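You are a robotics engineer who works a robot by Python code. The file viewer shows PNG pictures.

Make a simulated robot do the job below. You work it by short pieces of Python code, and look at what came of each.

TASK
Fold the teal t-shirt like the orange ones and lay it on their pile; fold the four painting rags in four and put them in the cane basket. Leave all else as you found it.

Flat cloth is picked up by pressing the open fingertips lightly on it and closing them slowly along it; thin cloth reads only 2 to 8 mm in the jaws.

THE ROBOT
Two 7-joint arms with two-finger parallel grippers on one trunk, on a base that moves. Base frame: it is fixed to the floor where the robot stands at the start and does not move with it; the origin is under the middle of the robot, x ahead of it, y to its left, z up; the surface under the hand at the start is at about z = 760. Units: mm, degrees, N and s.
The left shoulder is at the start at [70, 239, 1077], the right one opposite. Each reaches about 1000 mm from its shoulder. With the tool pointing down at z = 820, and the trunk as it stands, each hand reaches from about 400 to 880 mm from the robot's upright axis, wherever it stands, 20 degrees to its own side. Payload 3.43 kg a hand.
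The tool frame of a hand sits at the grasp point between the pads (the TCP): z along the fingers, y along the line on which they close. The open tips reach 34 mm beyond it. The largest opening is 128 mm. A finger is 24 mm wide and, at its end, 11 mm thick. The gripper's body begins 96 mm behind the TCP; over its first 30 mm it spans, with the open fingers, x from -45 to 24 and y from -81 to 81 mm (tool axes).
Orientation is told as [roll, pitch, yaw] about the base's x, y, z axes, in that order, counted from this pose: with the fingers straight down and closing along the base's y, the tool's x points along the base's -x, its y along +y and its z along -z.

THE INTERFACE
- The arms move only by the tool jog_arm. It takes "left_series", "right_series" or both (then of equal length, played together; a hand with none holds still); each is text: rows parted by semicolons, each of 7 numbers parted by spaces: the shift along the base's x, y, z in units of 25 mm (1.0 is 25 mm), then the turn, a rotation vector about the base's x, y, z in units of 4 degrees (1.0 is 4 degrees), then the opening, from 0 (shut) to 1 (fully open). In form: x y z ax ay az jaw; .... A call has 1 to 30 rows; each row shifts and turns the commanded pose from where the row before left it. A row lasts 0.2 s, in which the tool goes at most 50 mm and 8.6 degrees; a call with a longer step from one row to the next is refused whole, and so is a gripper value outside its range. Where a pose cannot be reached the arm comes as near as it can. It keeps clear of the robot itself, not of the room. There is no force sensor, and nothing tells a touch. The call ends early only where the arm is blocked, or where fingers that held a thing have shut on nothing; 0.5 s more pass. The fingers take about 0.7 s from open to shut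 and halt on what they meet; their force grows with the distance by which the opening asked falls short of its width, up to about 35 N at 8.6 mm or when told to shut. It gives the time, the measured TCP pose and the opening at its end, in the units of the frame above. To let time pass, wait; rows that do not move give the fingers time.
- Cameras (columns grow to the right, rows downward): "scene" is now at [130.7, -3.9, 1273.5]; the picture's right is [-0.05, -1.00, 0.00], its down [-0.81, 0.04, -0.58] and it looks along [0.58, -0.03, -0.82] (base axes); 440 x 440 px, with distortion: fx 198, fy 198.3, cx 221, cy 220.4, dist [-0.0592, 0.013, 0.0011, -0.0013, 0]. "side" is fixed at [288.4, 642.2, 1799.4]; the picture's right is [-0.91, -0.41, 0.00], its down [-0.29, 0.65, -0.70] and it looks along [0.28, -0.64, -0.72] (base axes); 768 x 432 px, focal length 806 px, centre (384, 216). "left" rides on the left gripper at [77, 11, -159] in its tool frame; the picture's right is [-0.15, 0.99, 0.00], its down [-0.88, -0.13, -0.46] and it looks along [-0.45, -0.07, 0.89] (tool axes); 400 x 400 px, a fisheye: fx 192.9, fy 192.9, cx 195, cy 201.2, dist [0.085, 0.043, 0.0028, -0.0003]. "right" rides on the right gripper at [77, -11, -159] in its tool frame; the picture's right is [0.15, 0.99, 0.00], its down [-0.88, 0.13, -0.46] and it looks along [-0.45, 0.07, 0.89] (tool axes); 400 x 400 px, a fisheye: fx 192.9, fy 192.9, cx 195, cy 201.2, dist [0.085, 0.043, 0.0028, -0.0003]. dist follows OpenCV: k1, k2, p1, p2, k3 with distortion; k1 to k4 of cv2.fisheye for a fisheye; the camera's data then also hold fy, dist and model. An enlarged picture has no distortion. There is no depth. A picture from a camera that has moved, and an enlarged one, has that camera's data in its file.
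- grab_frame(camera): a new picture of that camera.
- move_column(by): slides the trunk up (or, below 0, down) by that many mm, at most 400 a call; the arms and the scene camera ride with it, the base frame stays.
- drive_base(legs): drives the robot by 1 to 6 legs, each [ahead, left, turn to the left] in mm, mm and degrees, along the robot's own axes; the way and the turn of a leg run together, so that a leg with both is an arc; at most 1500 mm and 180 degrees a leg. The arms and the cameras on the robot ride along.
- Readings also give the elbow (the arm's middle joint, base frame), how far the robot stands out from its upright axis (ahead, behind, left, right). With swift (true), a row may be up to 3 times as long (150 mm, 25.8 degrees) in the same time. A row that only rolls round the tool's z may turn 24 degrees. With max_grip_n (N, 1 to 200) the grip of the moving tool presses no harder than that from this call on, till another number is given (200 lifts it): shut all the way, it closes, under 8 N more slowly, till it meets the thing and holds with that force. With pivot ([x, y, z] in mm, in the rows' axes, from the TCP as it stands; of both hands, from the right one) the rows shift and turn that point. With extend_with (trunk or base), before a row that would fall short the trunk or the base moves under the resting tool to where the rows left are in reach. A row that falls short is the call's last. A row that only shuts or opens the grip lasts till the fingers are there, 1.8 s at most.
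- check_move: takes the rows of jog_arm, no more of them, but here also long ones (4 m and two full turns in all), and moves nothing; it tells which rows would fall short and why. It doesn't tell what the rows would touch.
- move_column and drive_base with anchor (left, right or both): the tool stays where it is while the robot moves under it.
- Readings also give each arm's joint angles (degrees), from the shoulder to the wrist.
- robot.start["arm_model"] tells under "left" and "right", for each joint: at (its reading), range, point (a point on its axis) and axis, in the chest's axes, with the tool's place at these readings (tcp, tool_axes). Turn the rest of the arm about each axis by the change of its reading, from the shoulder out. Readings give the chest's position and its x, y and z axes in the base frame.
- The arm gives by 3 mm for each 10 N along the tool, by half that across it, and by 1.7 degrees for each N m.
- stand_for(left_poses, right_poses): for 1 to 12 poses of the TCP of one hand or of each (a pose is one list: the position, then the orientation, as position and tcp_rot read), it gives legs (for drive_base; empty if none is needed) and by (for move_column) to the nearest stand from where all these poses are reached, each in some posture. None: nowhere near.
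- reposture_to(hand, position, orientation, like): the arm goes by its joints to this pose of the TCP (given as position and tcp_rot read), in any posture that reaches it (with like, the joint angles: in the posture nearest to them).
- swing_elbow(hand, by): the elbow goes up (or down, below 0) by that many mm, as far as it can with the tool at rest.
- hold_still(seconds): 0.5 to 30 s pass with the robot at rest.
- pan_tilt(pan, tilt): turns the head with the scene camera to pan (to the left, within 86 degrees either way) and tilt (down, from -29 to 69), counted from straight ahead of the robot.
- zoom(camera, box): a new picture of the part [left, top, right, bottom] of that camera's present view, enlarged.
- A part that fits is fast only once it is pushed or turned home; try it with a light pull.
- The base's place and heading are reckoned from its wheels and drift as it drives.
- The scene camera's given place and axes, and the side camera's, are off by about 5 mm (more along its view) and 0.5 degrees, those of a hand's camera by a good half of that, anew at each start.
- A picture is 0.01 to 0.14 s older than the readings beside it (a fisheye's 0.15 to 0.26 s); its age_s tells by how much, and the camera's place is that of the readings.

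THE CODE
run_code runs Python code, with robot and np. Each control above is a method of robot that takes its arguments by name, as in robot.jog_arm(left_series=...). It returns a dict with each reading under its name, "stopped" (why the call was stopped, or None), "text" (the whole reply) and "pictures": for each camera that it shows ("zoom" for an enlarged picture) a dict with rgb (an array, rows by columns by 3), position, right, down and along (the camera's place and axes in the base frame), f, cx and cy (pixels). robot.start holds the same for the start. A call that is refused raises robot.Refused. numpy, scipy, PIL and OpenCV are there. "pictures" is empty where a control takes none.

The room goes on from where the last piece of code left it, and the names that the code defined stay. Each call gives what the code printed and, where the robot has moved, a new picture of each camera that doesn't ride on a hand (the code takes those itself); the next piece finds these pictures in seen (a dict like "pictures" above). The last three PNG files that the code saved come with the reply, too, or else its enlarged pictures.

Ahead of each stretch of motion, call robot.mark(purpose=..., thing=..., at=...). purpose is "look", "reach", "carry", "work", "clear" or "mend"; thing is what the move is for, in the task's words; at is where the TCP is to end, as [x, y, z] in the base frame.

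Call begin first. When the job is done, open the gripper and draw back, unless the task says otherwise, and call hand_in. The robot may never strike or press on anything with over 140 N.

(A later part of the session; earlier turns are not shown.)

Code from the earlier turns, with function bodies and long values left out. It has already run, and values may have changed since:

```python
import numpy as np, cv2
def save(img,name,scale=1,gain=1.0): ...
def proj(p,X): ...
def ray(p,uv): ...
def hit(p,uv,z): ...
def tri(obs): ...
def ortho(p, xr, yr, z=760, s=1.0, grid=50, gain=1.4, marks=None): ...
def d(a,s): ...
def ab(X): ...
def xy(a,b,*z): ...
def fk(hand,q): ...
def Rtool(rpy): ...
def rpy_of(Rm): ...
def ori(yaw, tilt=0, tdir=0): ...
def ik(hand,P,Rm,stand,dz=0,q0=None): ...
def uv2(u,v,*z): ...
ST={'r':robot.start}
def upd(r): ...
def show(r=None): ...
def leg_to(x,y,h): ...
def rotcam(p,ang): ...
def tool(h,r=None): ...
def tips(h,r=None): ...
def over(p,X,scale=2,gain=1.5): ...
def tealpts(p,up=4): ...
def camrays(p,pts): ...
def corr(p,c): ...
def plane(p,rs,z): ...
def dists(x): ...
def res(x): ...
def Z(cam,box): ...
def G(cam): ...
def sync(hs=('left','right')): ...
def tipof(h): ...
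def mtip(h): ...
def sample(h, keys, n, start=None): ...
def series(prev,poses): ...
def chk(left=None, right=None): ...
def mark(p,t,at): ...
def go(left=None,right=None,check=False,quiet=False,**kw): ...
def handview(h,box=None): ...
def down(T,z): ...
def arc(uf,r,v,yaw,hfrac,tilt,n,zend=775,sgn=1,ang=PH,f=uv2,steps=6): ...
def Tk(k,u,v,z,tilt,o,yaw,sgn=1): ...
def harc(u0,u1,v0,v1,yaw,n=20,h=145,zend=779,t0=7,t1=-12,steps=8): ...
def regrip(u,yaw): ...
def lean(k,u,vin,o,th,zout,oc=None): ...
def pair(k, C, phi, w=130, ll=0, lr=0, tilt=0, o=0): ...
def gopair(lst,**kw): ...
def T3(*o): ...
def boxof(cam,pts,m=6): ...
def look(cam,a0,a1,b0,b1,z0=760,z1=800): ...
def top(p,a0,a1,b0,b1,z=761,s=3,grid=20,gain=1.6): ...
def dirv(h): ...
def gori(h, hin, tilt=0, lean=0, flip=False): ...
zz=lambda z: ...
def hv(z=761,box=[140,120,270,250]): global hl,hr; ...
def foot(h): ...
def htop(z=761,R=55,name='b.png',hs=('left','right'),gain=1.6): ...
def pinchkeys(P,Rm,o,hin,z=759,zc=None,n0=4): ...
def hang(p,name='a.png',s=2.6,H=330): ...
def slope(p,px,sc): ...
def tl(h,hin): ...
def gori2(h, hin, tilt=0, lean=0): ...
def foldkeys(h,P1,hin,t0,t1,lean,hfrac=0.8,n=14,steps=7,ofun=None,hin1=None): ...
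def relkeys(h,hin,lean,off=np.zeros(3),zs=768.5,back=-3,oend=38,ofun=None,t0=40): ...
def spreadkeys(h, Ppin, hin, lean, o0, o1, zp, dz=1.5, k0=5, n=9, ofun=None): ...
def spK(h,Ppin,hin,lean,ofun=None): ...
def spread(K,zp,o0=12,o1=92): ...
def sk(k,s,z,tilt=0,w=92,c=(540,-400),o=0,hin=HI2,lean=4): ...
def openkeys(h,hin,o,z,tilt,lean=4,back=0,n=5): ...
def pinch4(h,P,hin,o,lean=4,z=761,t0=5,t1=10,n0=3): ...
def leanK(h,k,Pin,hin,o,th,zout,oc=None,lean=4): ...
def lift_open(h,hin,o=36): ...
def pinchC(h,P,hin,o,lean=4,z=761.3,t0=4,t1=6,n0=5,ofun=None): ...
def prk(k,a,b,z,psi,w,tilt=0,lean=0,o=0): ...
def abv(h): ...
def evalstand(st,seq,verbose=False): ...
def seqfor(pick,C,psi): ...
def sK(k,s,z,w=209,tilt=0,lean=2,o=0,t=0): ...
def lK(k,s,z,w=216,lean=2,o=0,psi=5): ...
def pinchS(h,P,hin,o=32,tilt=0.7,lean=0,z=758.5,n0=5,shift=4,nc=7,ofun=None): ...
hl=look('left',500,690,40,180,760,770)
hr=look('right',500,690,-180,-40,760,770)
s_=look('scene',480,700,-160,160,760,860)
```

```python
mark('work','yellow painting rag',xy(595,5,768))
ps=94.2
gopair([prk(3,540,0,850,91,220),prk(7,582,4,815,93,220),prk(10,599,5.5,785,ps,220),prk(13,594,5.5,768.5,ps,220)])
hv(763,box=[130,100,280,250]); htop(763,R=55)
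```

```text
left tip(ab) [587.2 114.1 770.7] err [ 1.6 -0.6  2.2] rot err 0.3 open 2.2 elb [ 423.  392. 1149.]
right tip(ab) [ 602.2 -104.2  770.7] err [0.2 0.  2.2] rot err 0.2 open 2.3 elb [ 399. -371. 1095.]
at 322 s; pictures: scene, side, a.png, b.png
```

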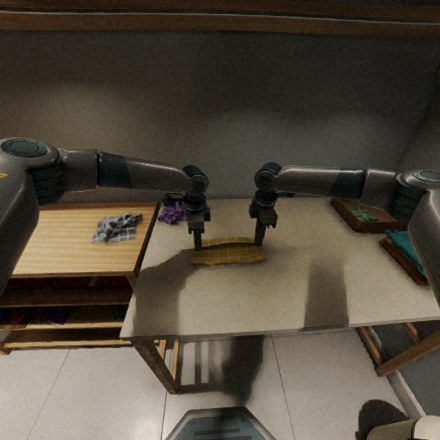

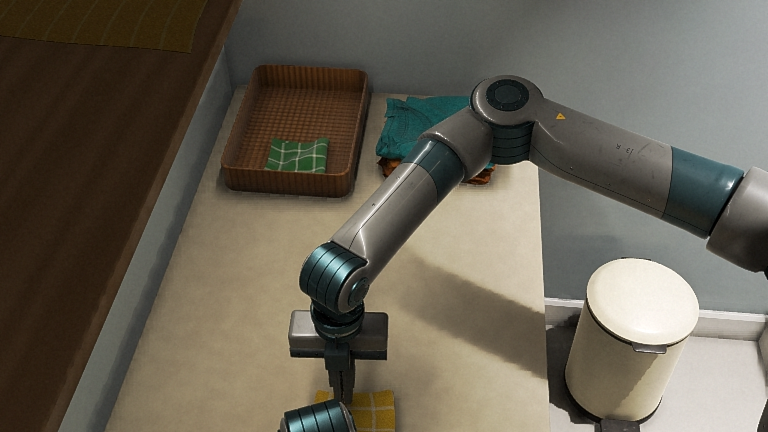

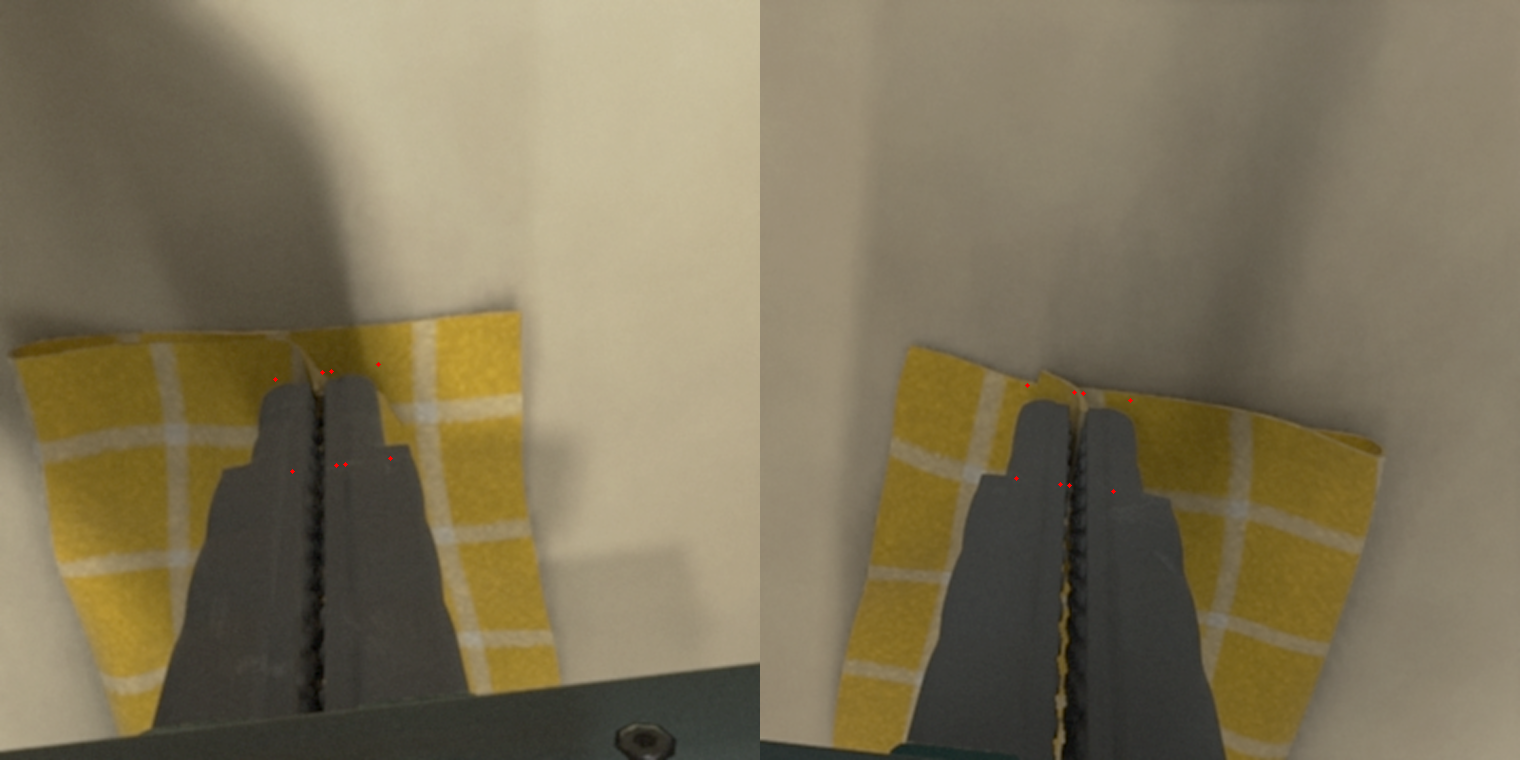

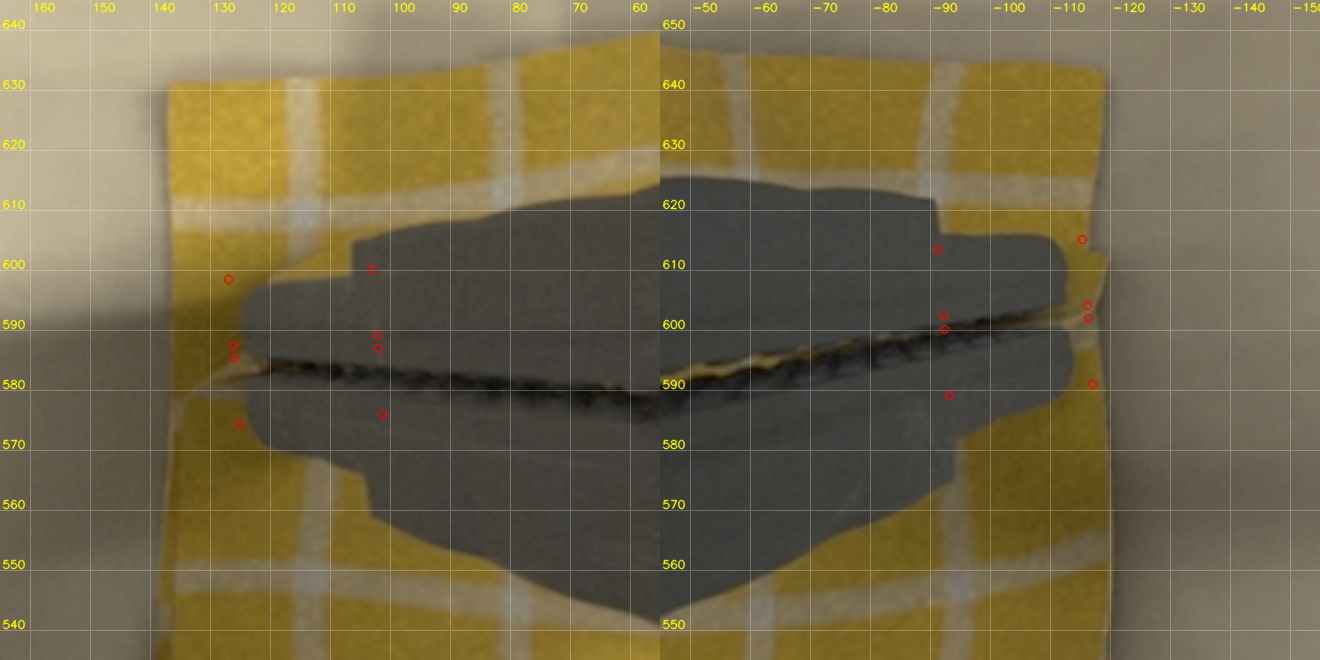

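```python
mark('clear','yellow painting rag',xy(600,5,782))
gopair([prk(4,603,6,771,ps,220,o=30),prk(7,600,6,785,ps,220,o=34)])
hv(763,box=[130,100,280,250]); htop(763,R=55)
s_=look('scene',500,680,-140,160,760,780); save(top(s_,490,690,-150,170,z=763,s=3,gain=1.7),'c.png')
```

```text
left tip(ab) [593.7 114.5 784.9] err [ 2.1 -0.6 -0.1] rot err 0.3 open 34.2 elb [ 421.  392. 1157.]
right tip(ab) [ 608.4 -103.3  784.2] err [ 0.2  0.5 -0.8] rot err 0.2 open 34.3 elb [ 399. -369. 1104.]
at 324 s; pictures: scene, side, a.png, b.png, c.png
```

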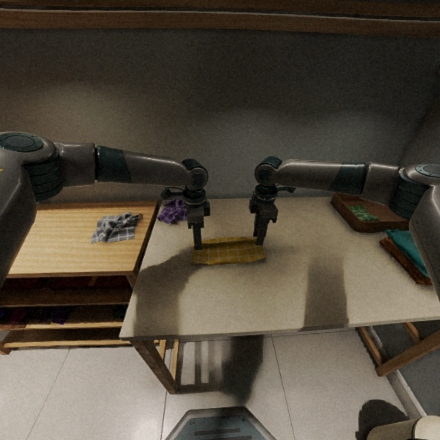

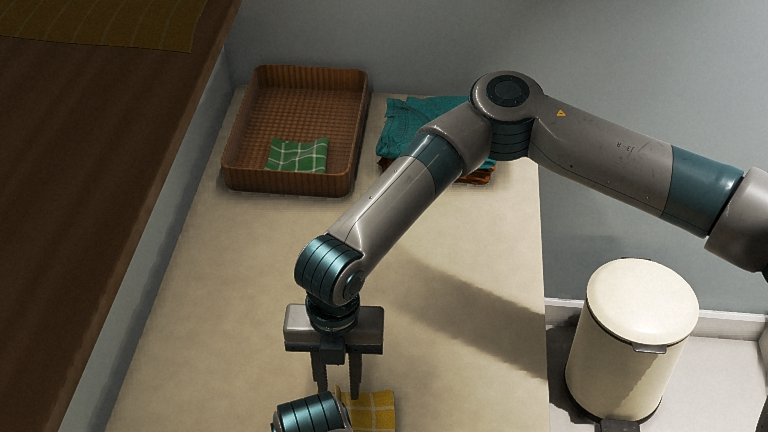

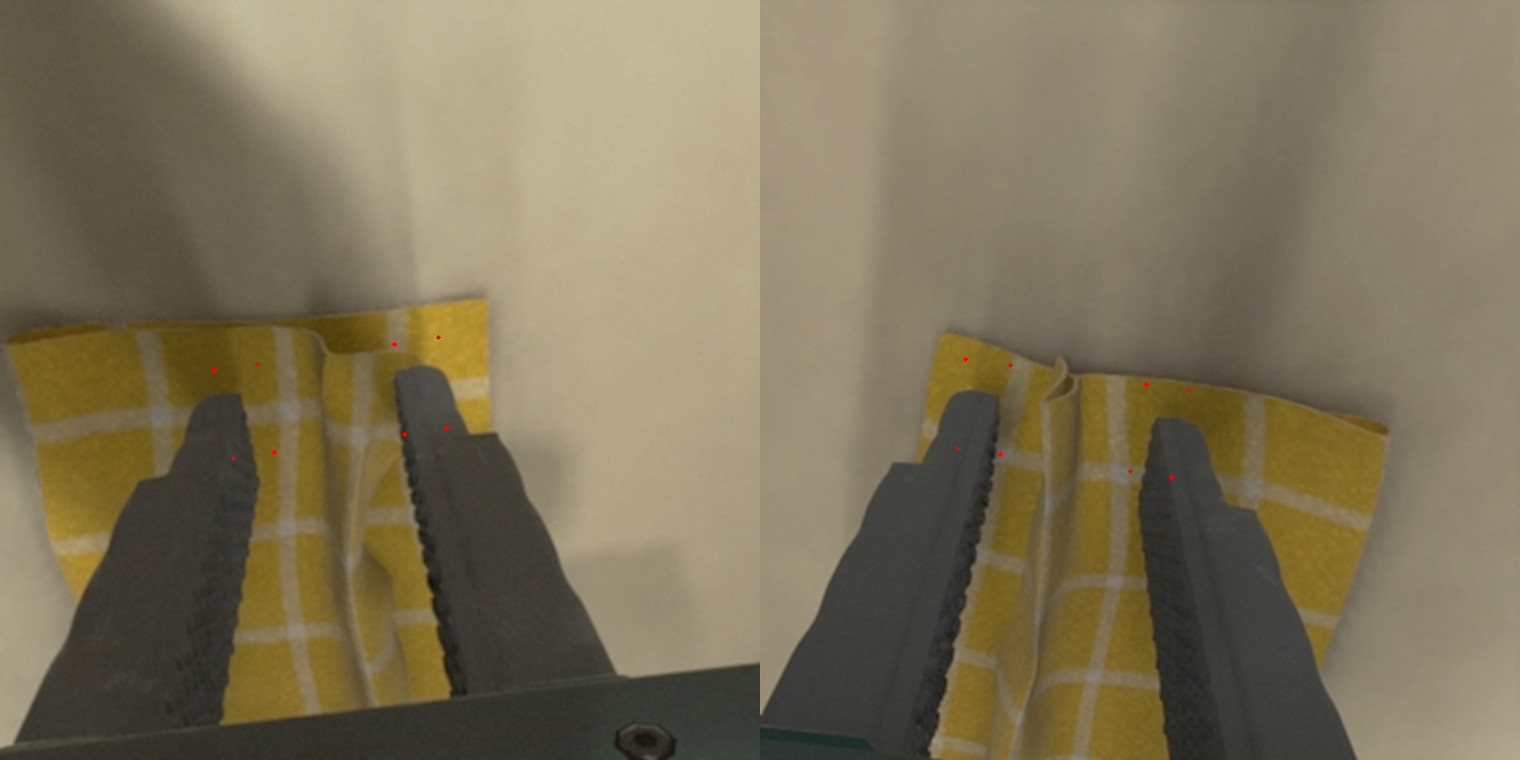

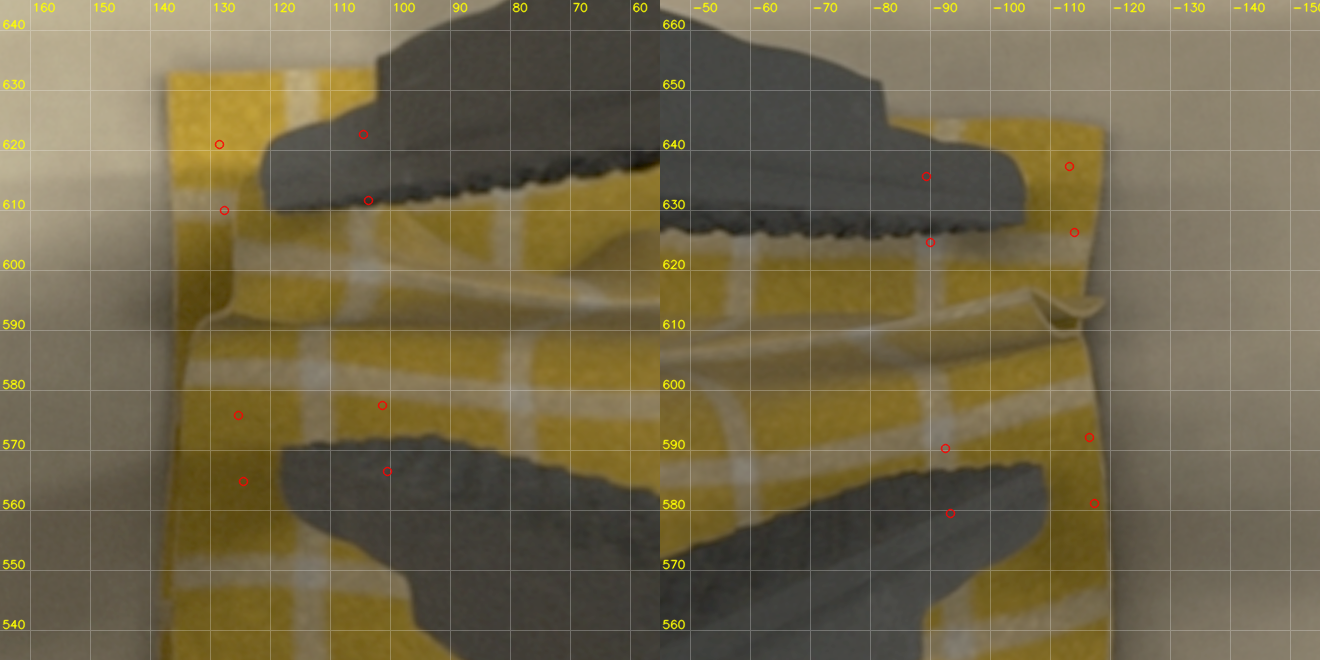

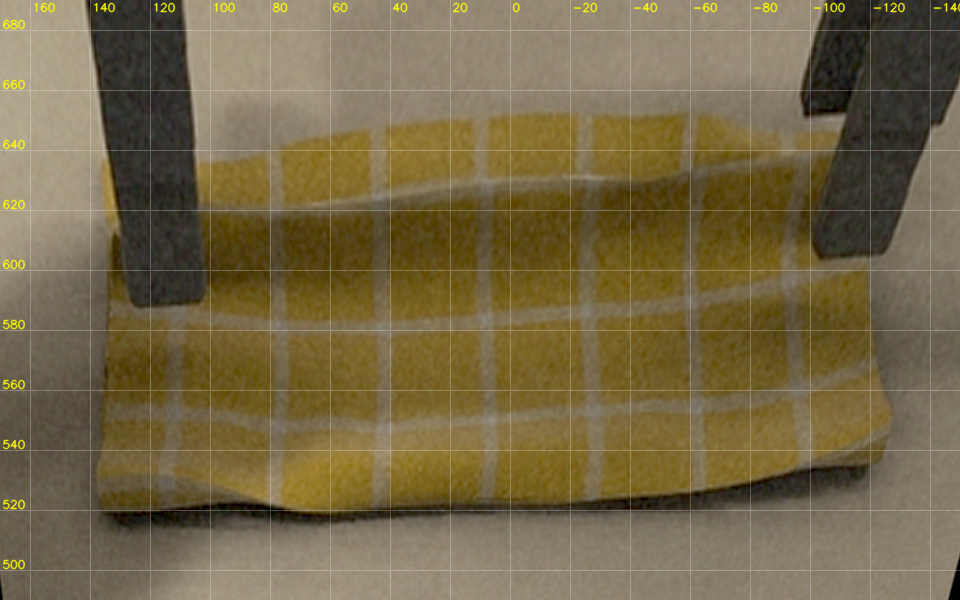

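```python
mark('mend','yellow painting rag',xy(535,5,762))
gopair([prk(2,600,6,797,ps,216,o=34),prk(5,570,5,790,ps,185,o=13),prk(8,568,5,763,ps,180,o=13),prk(9,567,5,761.8,ps,180,o=13),prk(15,536,3,761.8,ps,180,o=13)])
hv(763,box=[130,100,300,270]); htop(763,R=75)
s_=look('scene',480,680,-140,160,760,780); save(top(s_,470,690,-150,170,z=763,s=3,gain=1.7),'c.png')
```

```text
left tip(ab) [532.1  91.8 762.2] err [ 2.9 -0.1  0.4] rot err 0.3 open 13.1 elb [ 421.  388. 1161.]
right tip(ab) [543.3 -87.1 762.1] err [ 0.7 -0.1  0.3] rot err 0.2 open 13.3 elb [ 392. -386. 1096.]
at 327 s; pictures: scene, side, a.png, b.png, c.png
```

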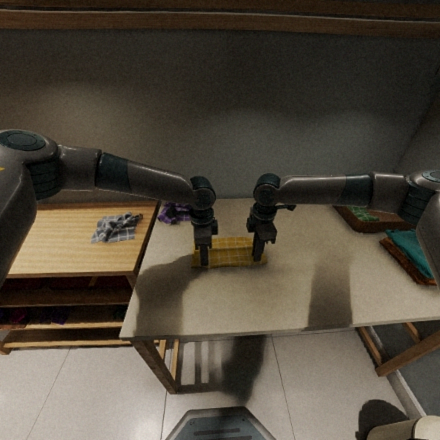

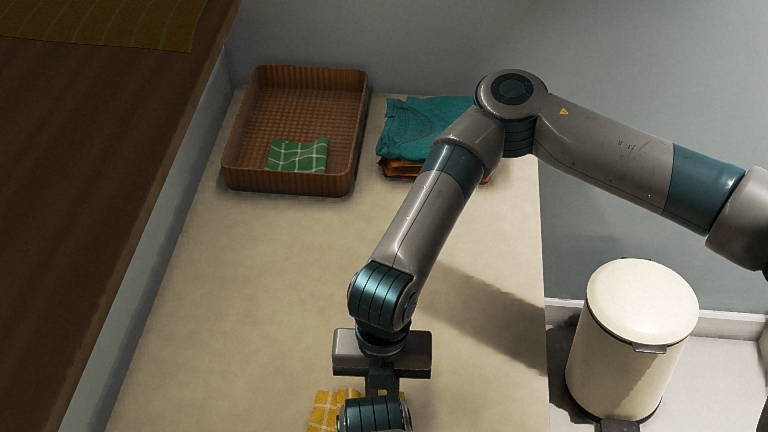

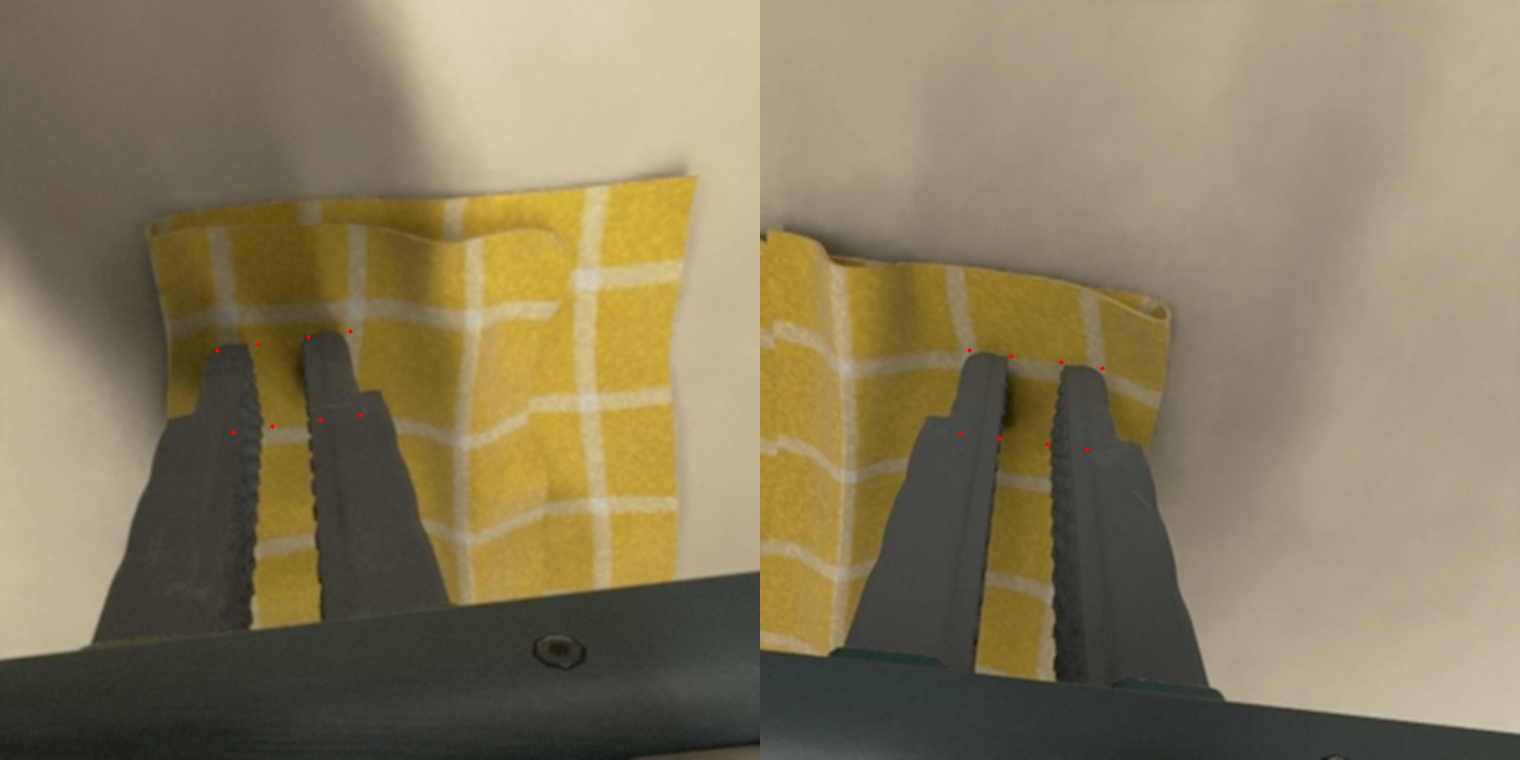

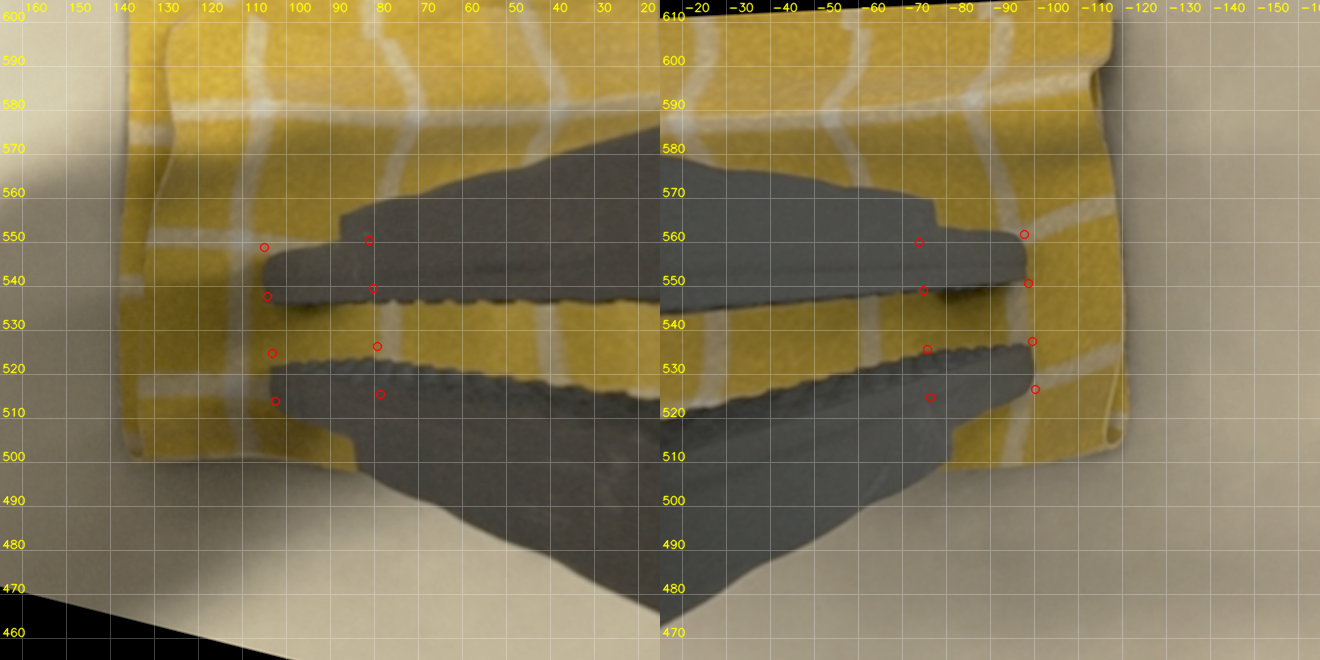

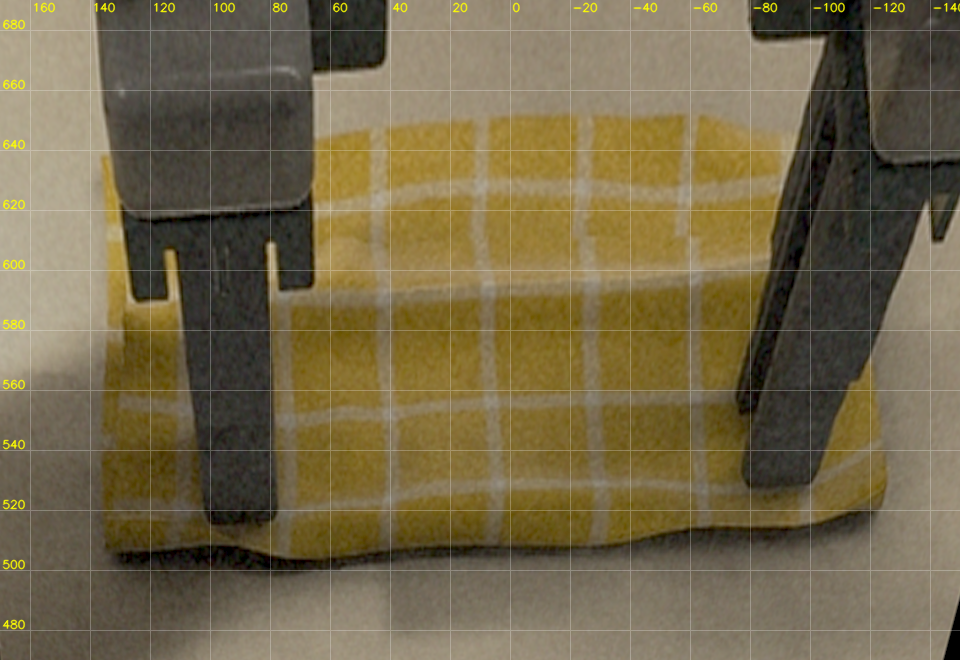

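```python
mark('mend','yellow painting rag',xy(612,4,762))
gopair([prk(2,544,3,778,ps,176,o=13),prk(5,584,3,786,ps,160,o=13),prk(8,588,3,763,ps,156,o=13),prk(9,589,3,761.6,ps,156,o=13),prk(14,612,5,761.6,ps,156,o=13)])
hv(763,box=[130,100,300,270]); htop(763,R=75)
s_=look('scene',480,680,-140,160,760,780); save(top(s_,470,690,-150,170,z=763,s=3,gain=1.7),'c.png')
```

```text
left tip(ab) [607.6  82.  762.5] err [ 1.5 -0.3  0.9] rot err 0.1 open 13.1 elb [ 430.  356. 1137.]
right tip(ab) [617.2 -72.3 761.9] err [-0.7  0.3  0.3] rot err 0.2 open 13.2 elb [ 413. -340. 1090.]
at 331 s; pictures: scene, side, a.png, b.png, c.png
```

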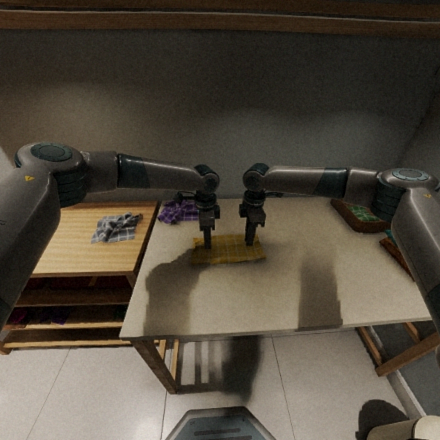

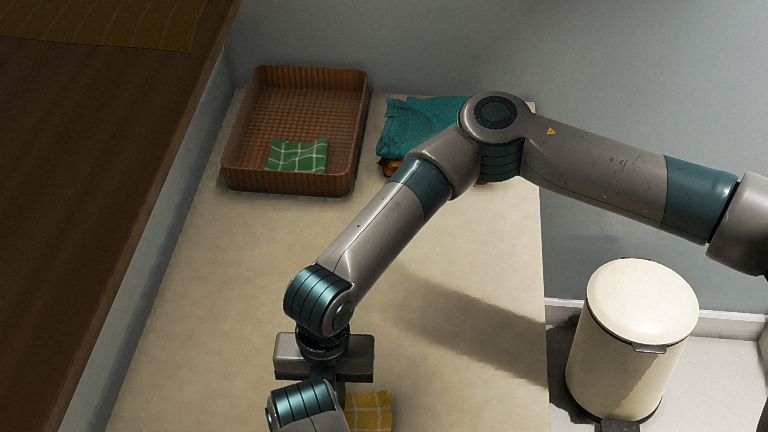

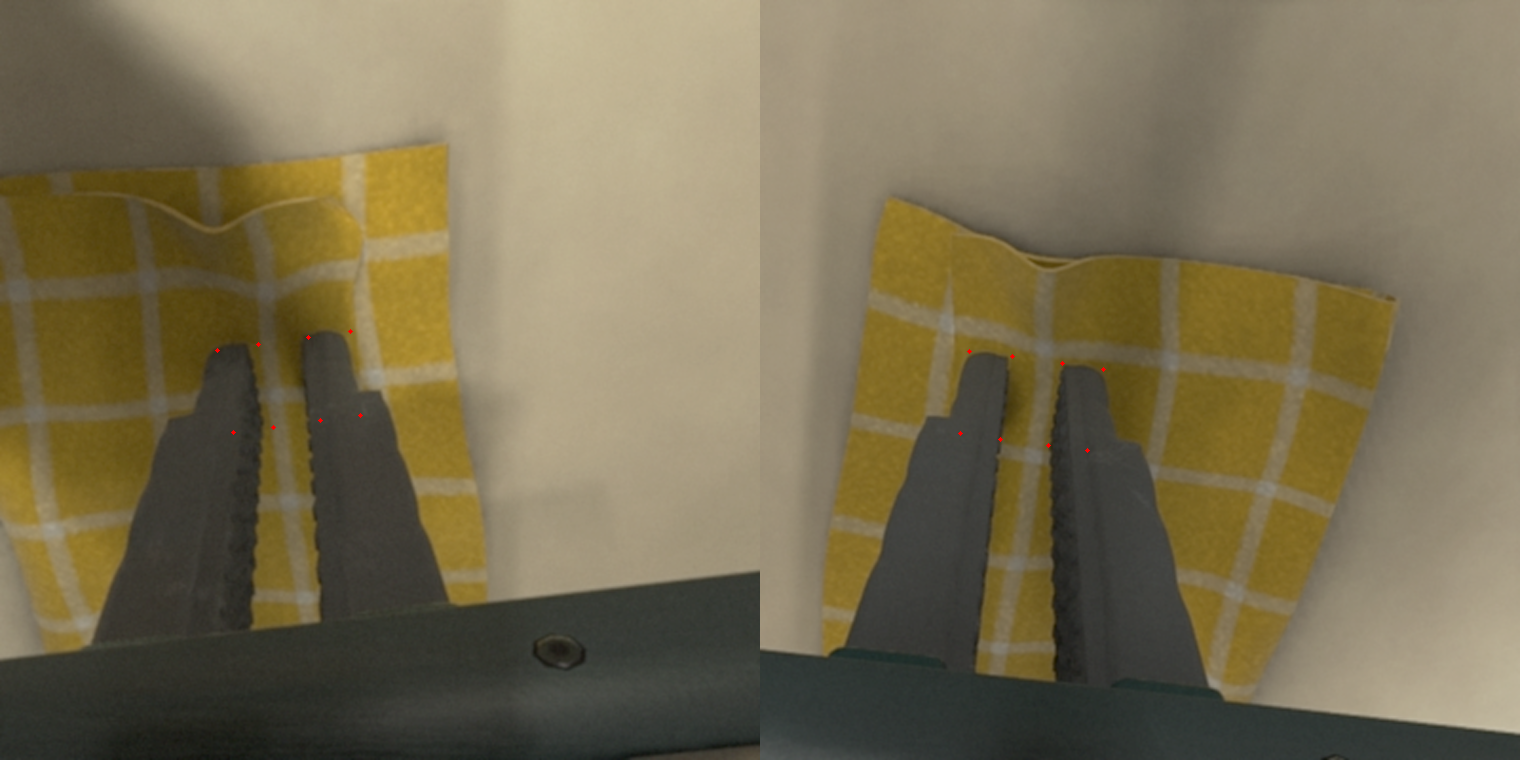

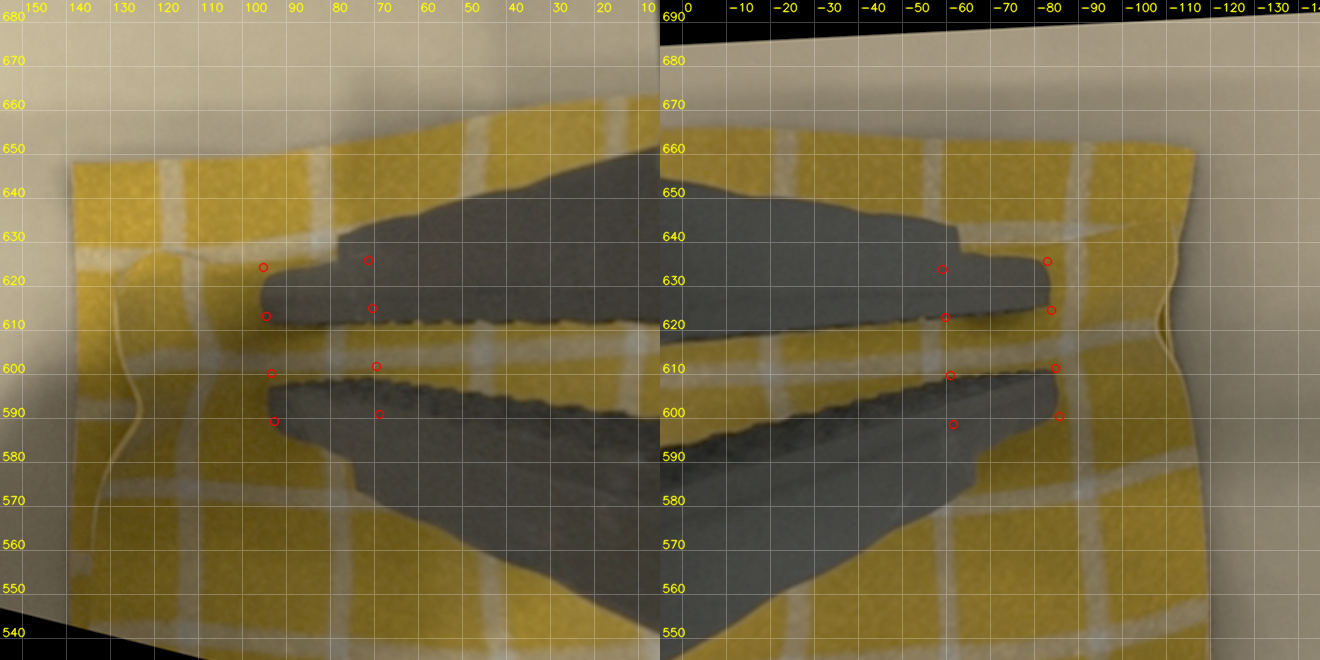

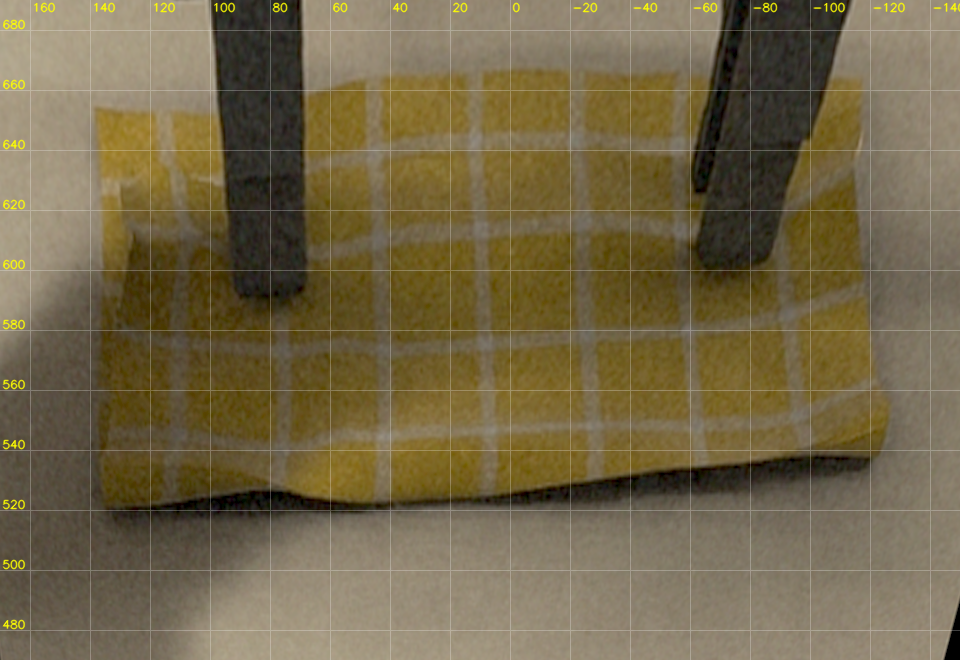

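```python
e_=dirv(ps+90)
def kk(h,face,b,z): 
    F=xy(face,b,0); 
    def K(k,o,zz_): return (k,np.array([F[0],F[1],zz_])+e_*o/2,gori(h,ps+90,0.5),o)
    return [(2,tipof(h)+zz(8),None,13),K(5,44,769),K(7,44,z),K(8,44,z),K(12,28,z)]
mark('mend','yellow painting rag',xy(636,5,761))
go(left=kk('left',642.5,84,760.0),right=kk('right',656,-70,759.6))
hv(763,box=[130,100,300,270]); htop(763,R=75)
s_=look('scene',480,690,-140,160,760,780); save(top(s_,480,700,-150,170,z=763,s=3,gain=1.7),'c.png')
```

```text
left tip(ab) [629.4  82.  761.9] err [ 1.1 -0.7  1.9] rot err 0.2 open 27.4 elb [ 433.  342. 1129.]
right tip(ab) [641.4 -70.4 761.3] err [-0.8  0.4  1.7] rot err 0.3 open 27.2 elb [ 421. -320. 1085.]
at 334 s; pictures: scene, side, a.png, b.png, c.png
```

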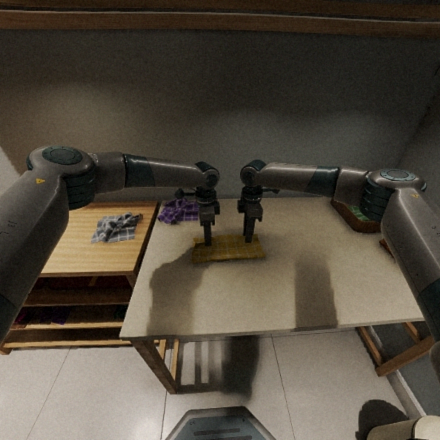

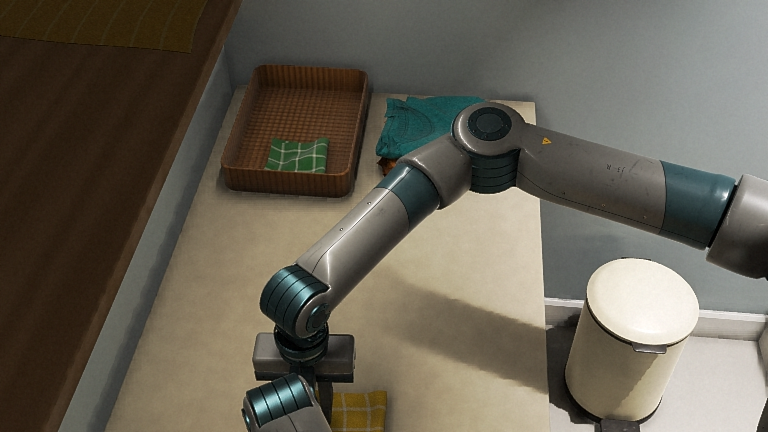

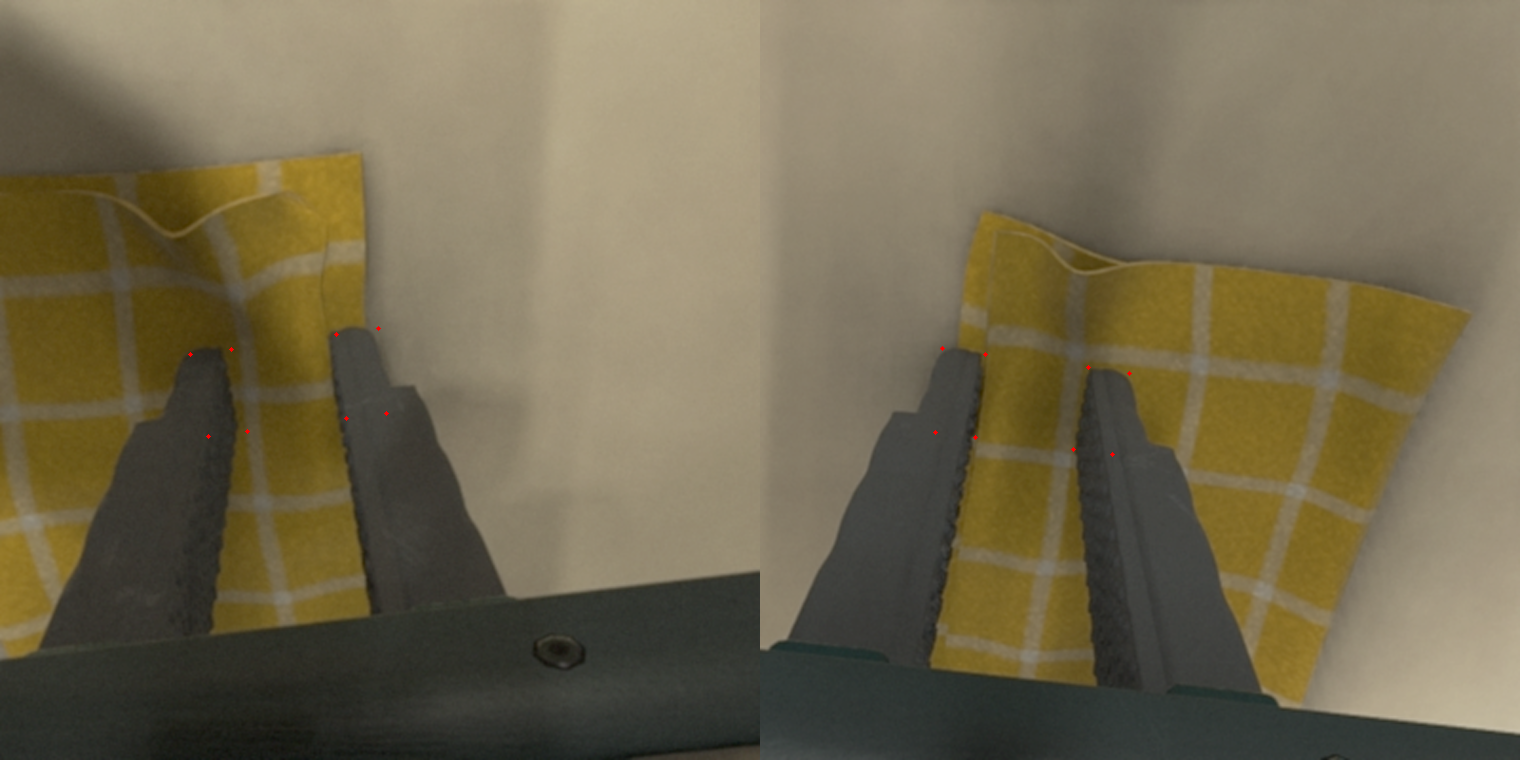

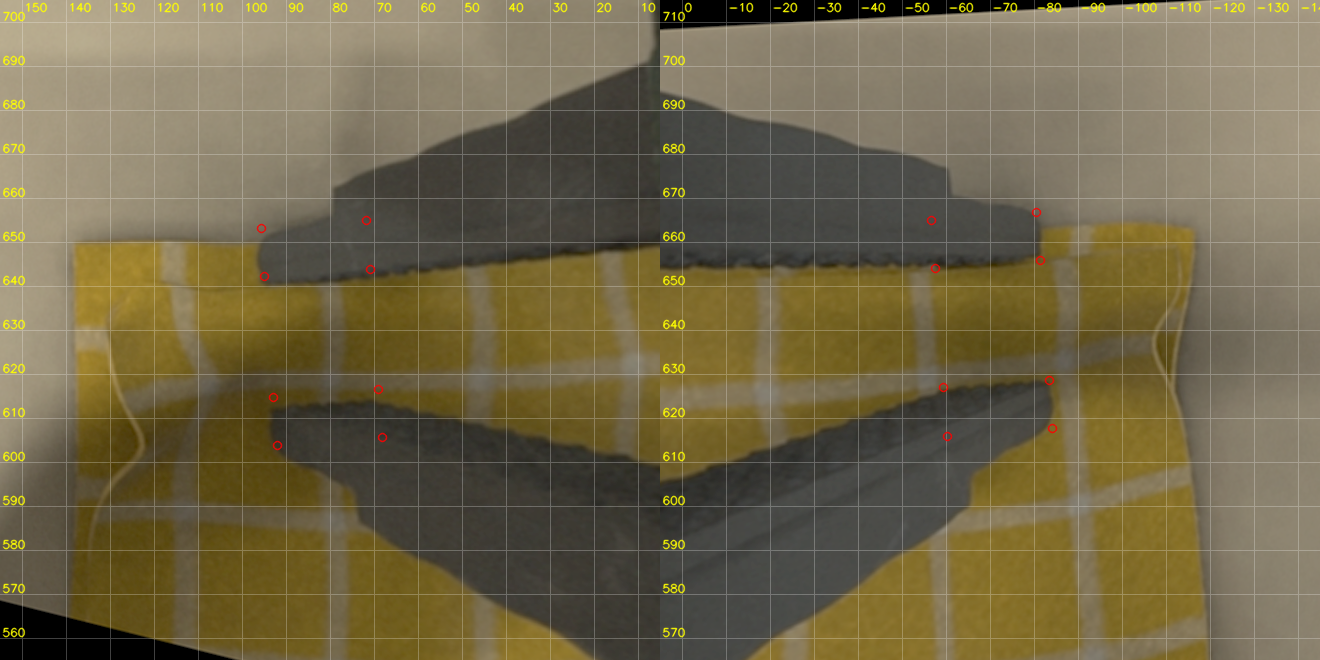

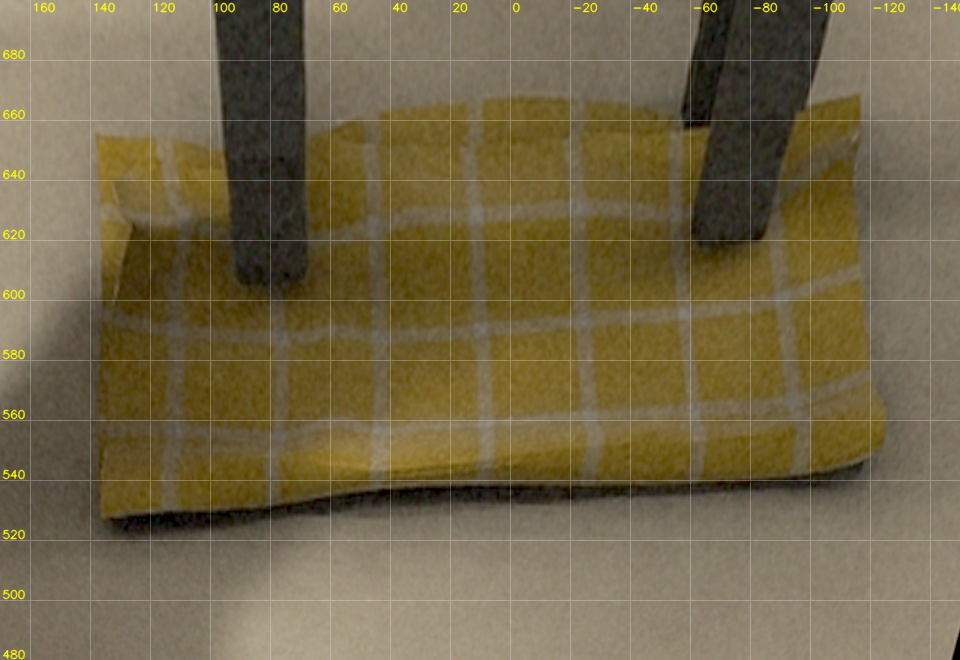

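```python
mark('reach','yellow painting rag',xy(600,-102,785))
go(left=[(2,tipof('left')+zz(18),None,30),(9,xy(655,10,815),gori('left',140,1,2),36),(16,xy(644,-98.5,785),gori('left',93,2.5,4),36)],
   right=[(2,tipof('right')+zz(18),None,30),(9,xy(575,-125,815),gori('right',136,1,2),36),(16,xy(556,-106,785),gori('right',93,2.5,4),36)])
hv(762); htop(762,R=50)
```

```text
rows 18
left hand would fall short: row 18 (row 18: joint 2 at its end (1 is at the shoulder); short by 9.0 mm and 3.0 degrees; no clear posture reaches the last pose from here; it does with the base 200.0 mm ahead and 0.0 to the left; with extend_with the robot looks for a place from which the rows are in reach)
Traceback (most recent call last):
  File "code130", line 2, in <module>
    go(left=[(2,tipof('left')+zz(18),None,30),(9,xy(655,10,815),gori('left',140,1,2),36),(16,xy(644,-98.5,785),gori('left',93,2.5,4),36)],
    ~~^^^^^^^^^^^^^^^^^^^^^^^^^^^^^^^^^^^^^^^^^^^^^^^^^^^^^^^^^^^^^^^^^^^^^^^^^^^^^^^^^^^^^^^^^^^^^^^^^^^^^^^^^^^^^^^^^^^^^^^^^^^^^^^^^^^^
  File "code14", line 18, in go
    raise RuntimeError('not in reach')
RuntimeError: not in reach
at 334 s; pictures: scene, side
```

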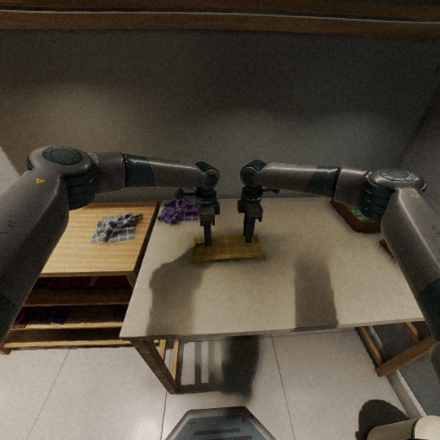

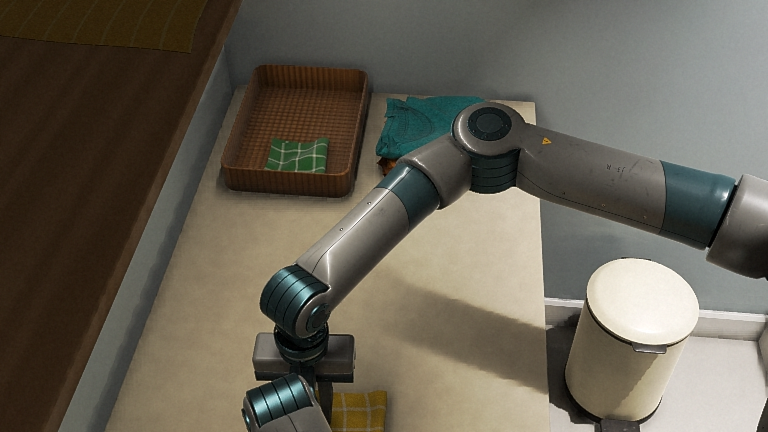

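```python
mark('reach','yellow painting rag',xy(600,-102,800))
x0,y0,h0=ST['r']['robot x, y, heading']; b0=ab(np.array([x0,y0,0]))[:2]; print(b0,h0)
tgt=np.array([40,-55.]); dl=tgt-b0
go(left=[(2,tipof('left')+zz(18),None,30),(9,xy(605,60,808),gori('left',140,1,2),36),(16,xy(644-dl[0],-98.5-dl[1],803),gori('left',93,2.5,4),36)],
   right=[(2,tipof('right')+zz(18),None,30),(9,xy(535,-55,808),gori('right',136,1,2),36),(16,xy(556-dl[0],-106-dl[1],803),gori('right',93,2.5,4),36)])
r=upd(robot.drive_base(legs=[leg_to(*xy(*tgt)[:2],h0)])); sync(); show()
print(ab(mtip('left')),ab(mtip('right')),tl('left',93),tl('right',93))
hv(762); htop(762,R=50)
```

```text
[-57.1  60.9] 18.9
rows 18
left tip(ab) [548.6  16.1 802.8] err [ 2.  -0.7 -0.2] rot err 0.2 open 36.4 elb [ 434.  313. 1135.]
right tip(ab) [458.9  10.3 802.7] err [-0.2  0.4 -0.3] rot err 0.3 open 36.2 elb [ 411. -334. 1138.]
left [648.0, 107.6, 836.1] [-2.5, -4.3, -158.3] open 36.4 q [99.1, 5.3, -104.0, 80.9, 104.6, -82.0, -104.7] elb(ab) [ 532.  197. 1135.]
right [560.4, 71.8, 836.0] [2.6, -3.8, 21.0] open 36.2 q [100.2, 26.0, -102.5, 118.0, 90.2, -76.1, 89.5] elb(ab) [ 509. -449. 1138.]
base [57.1, -40.6, 19.2] t 339.5 chest [61.3, -40.9, 1074.0]
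[ 646.4 -100.   802.2] [ 556.8 -106.1  802.1] tilt 2.5 lean 4.3 tilt 2.6 lean -3.8
at 340 s; pictures: scene, side, a.png, b.png
```

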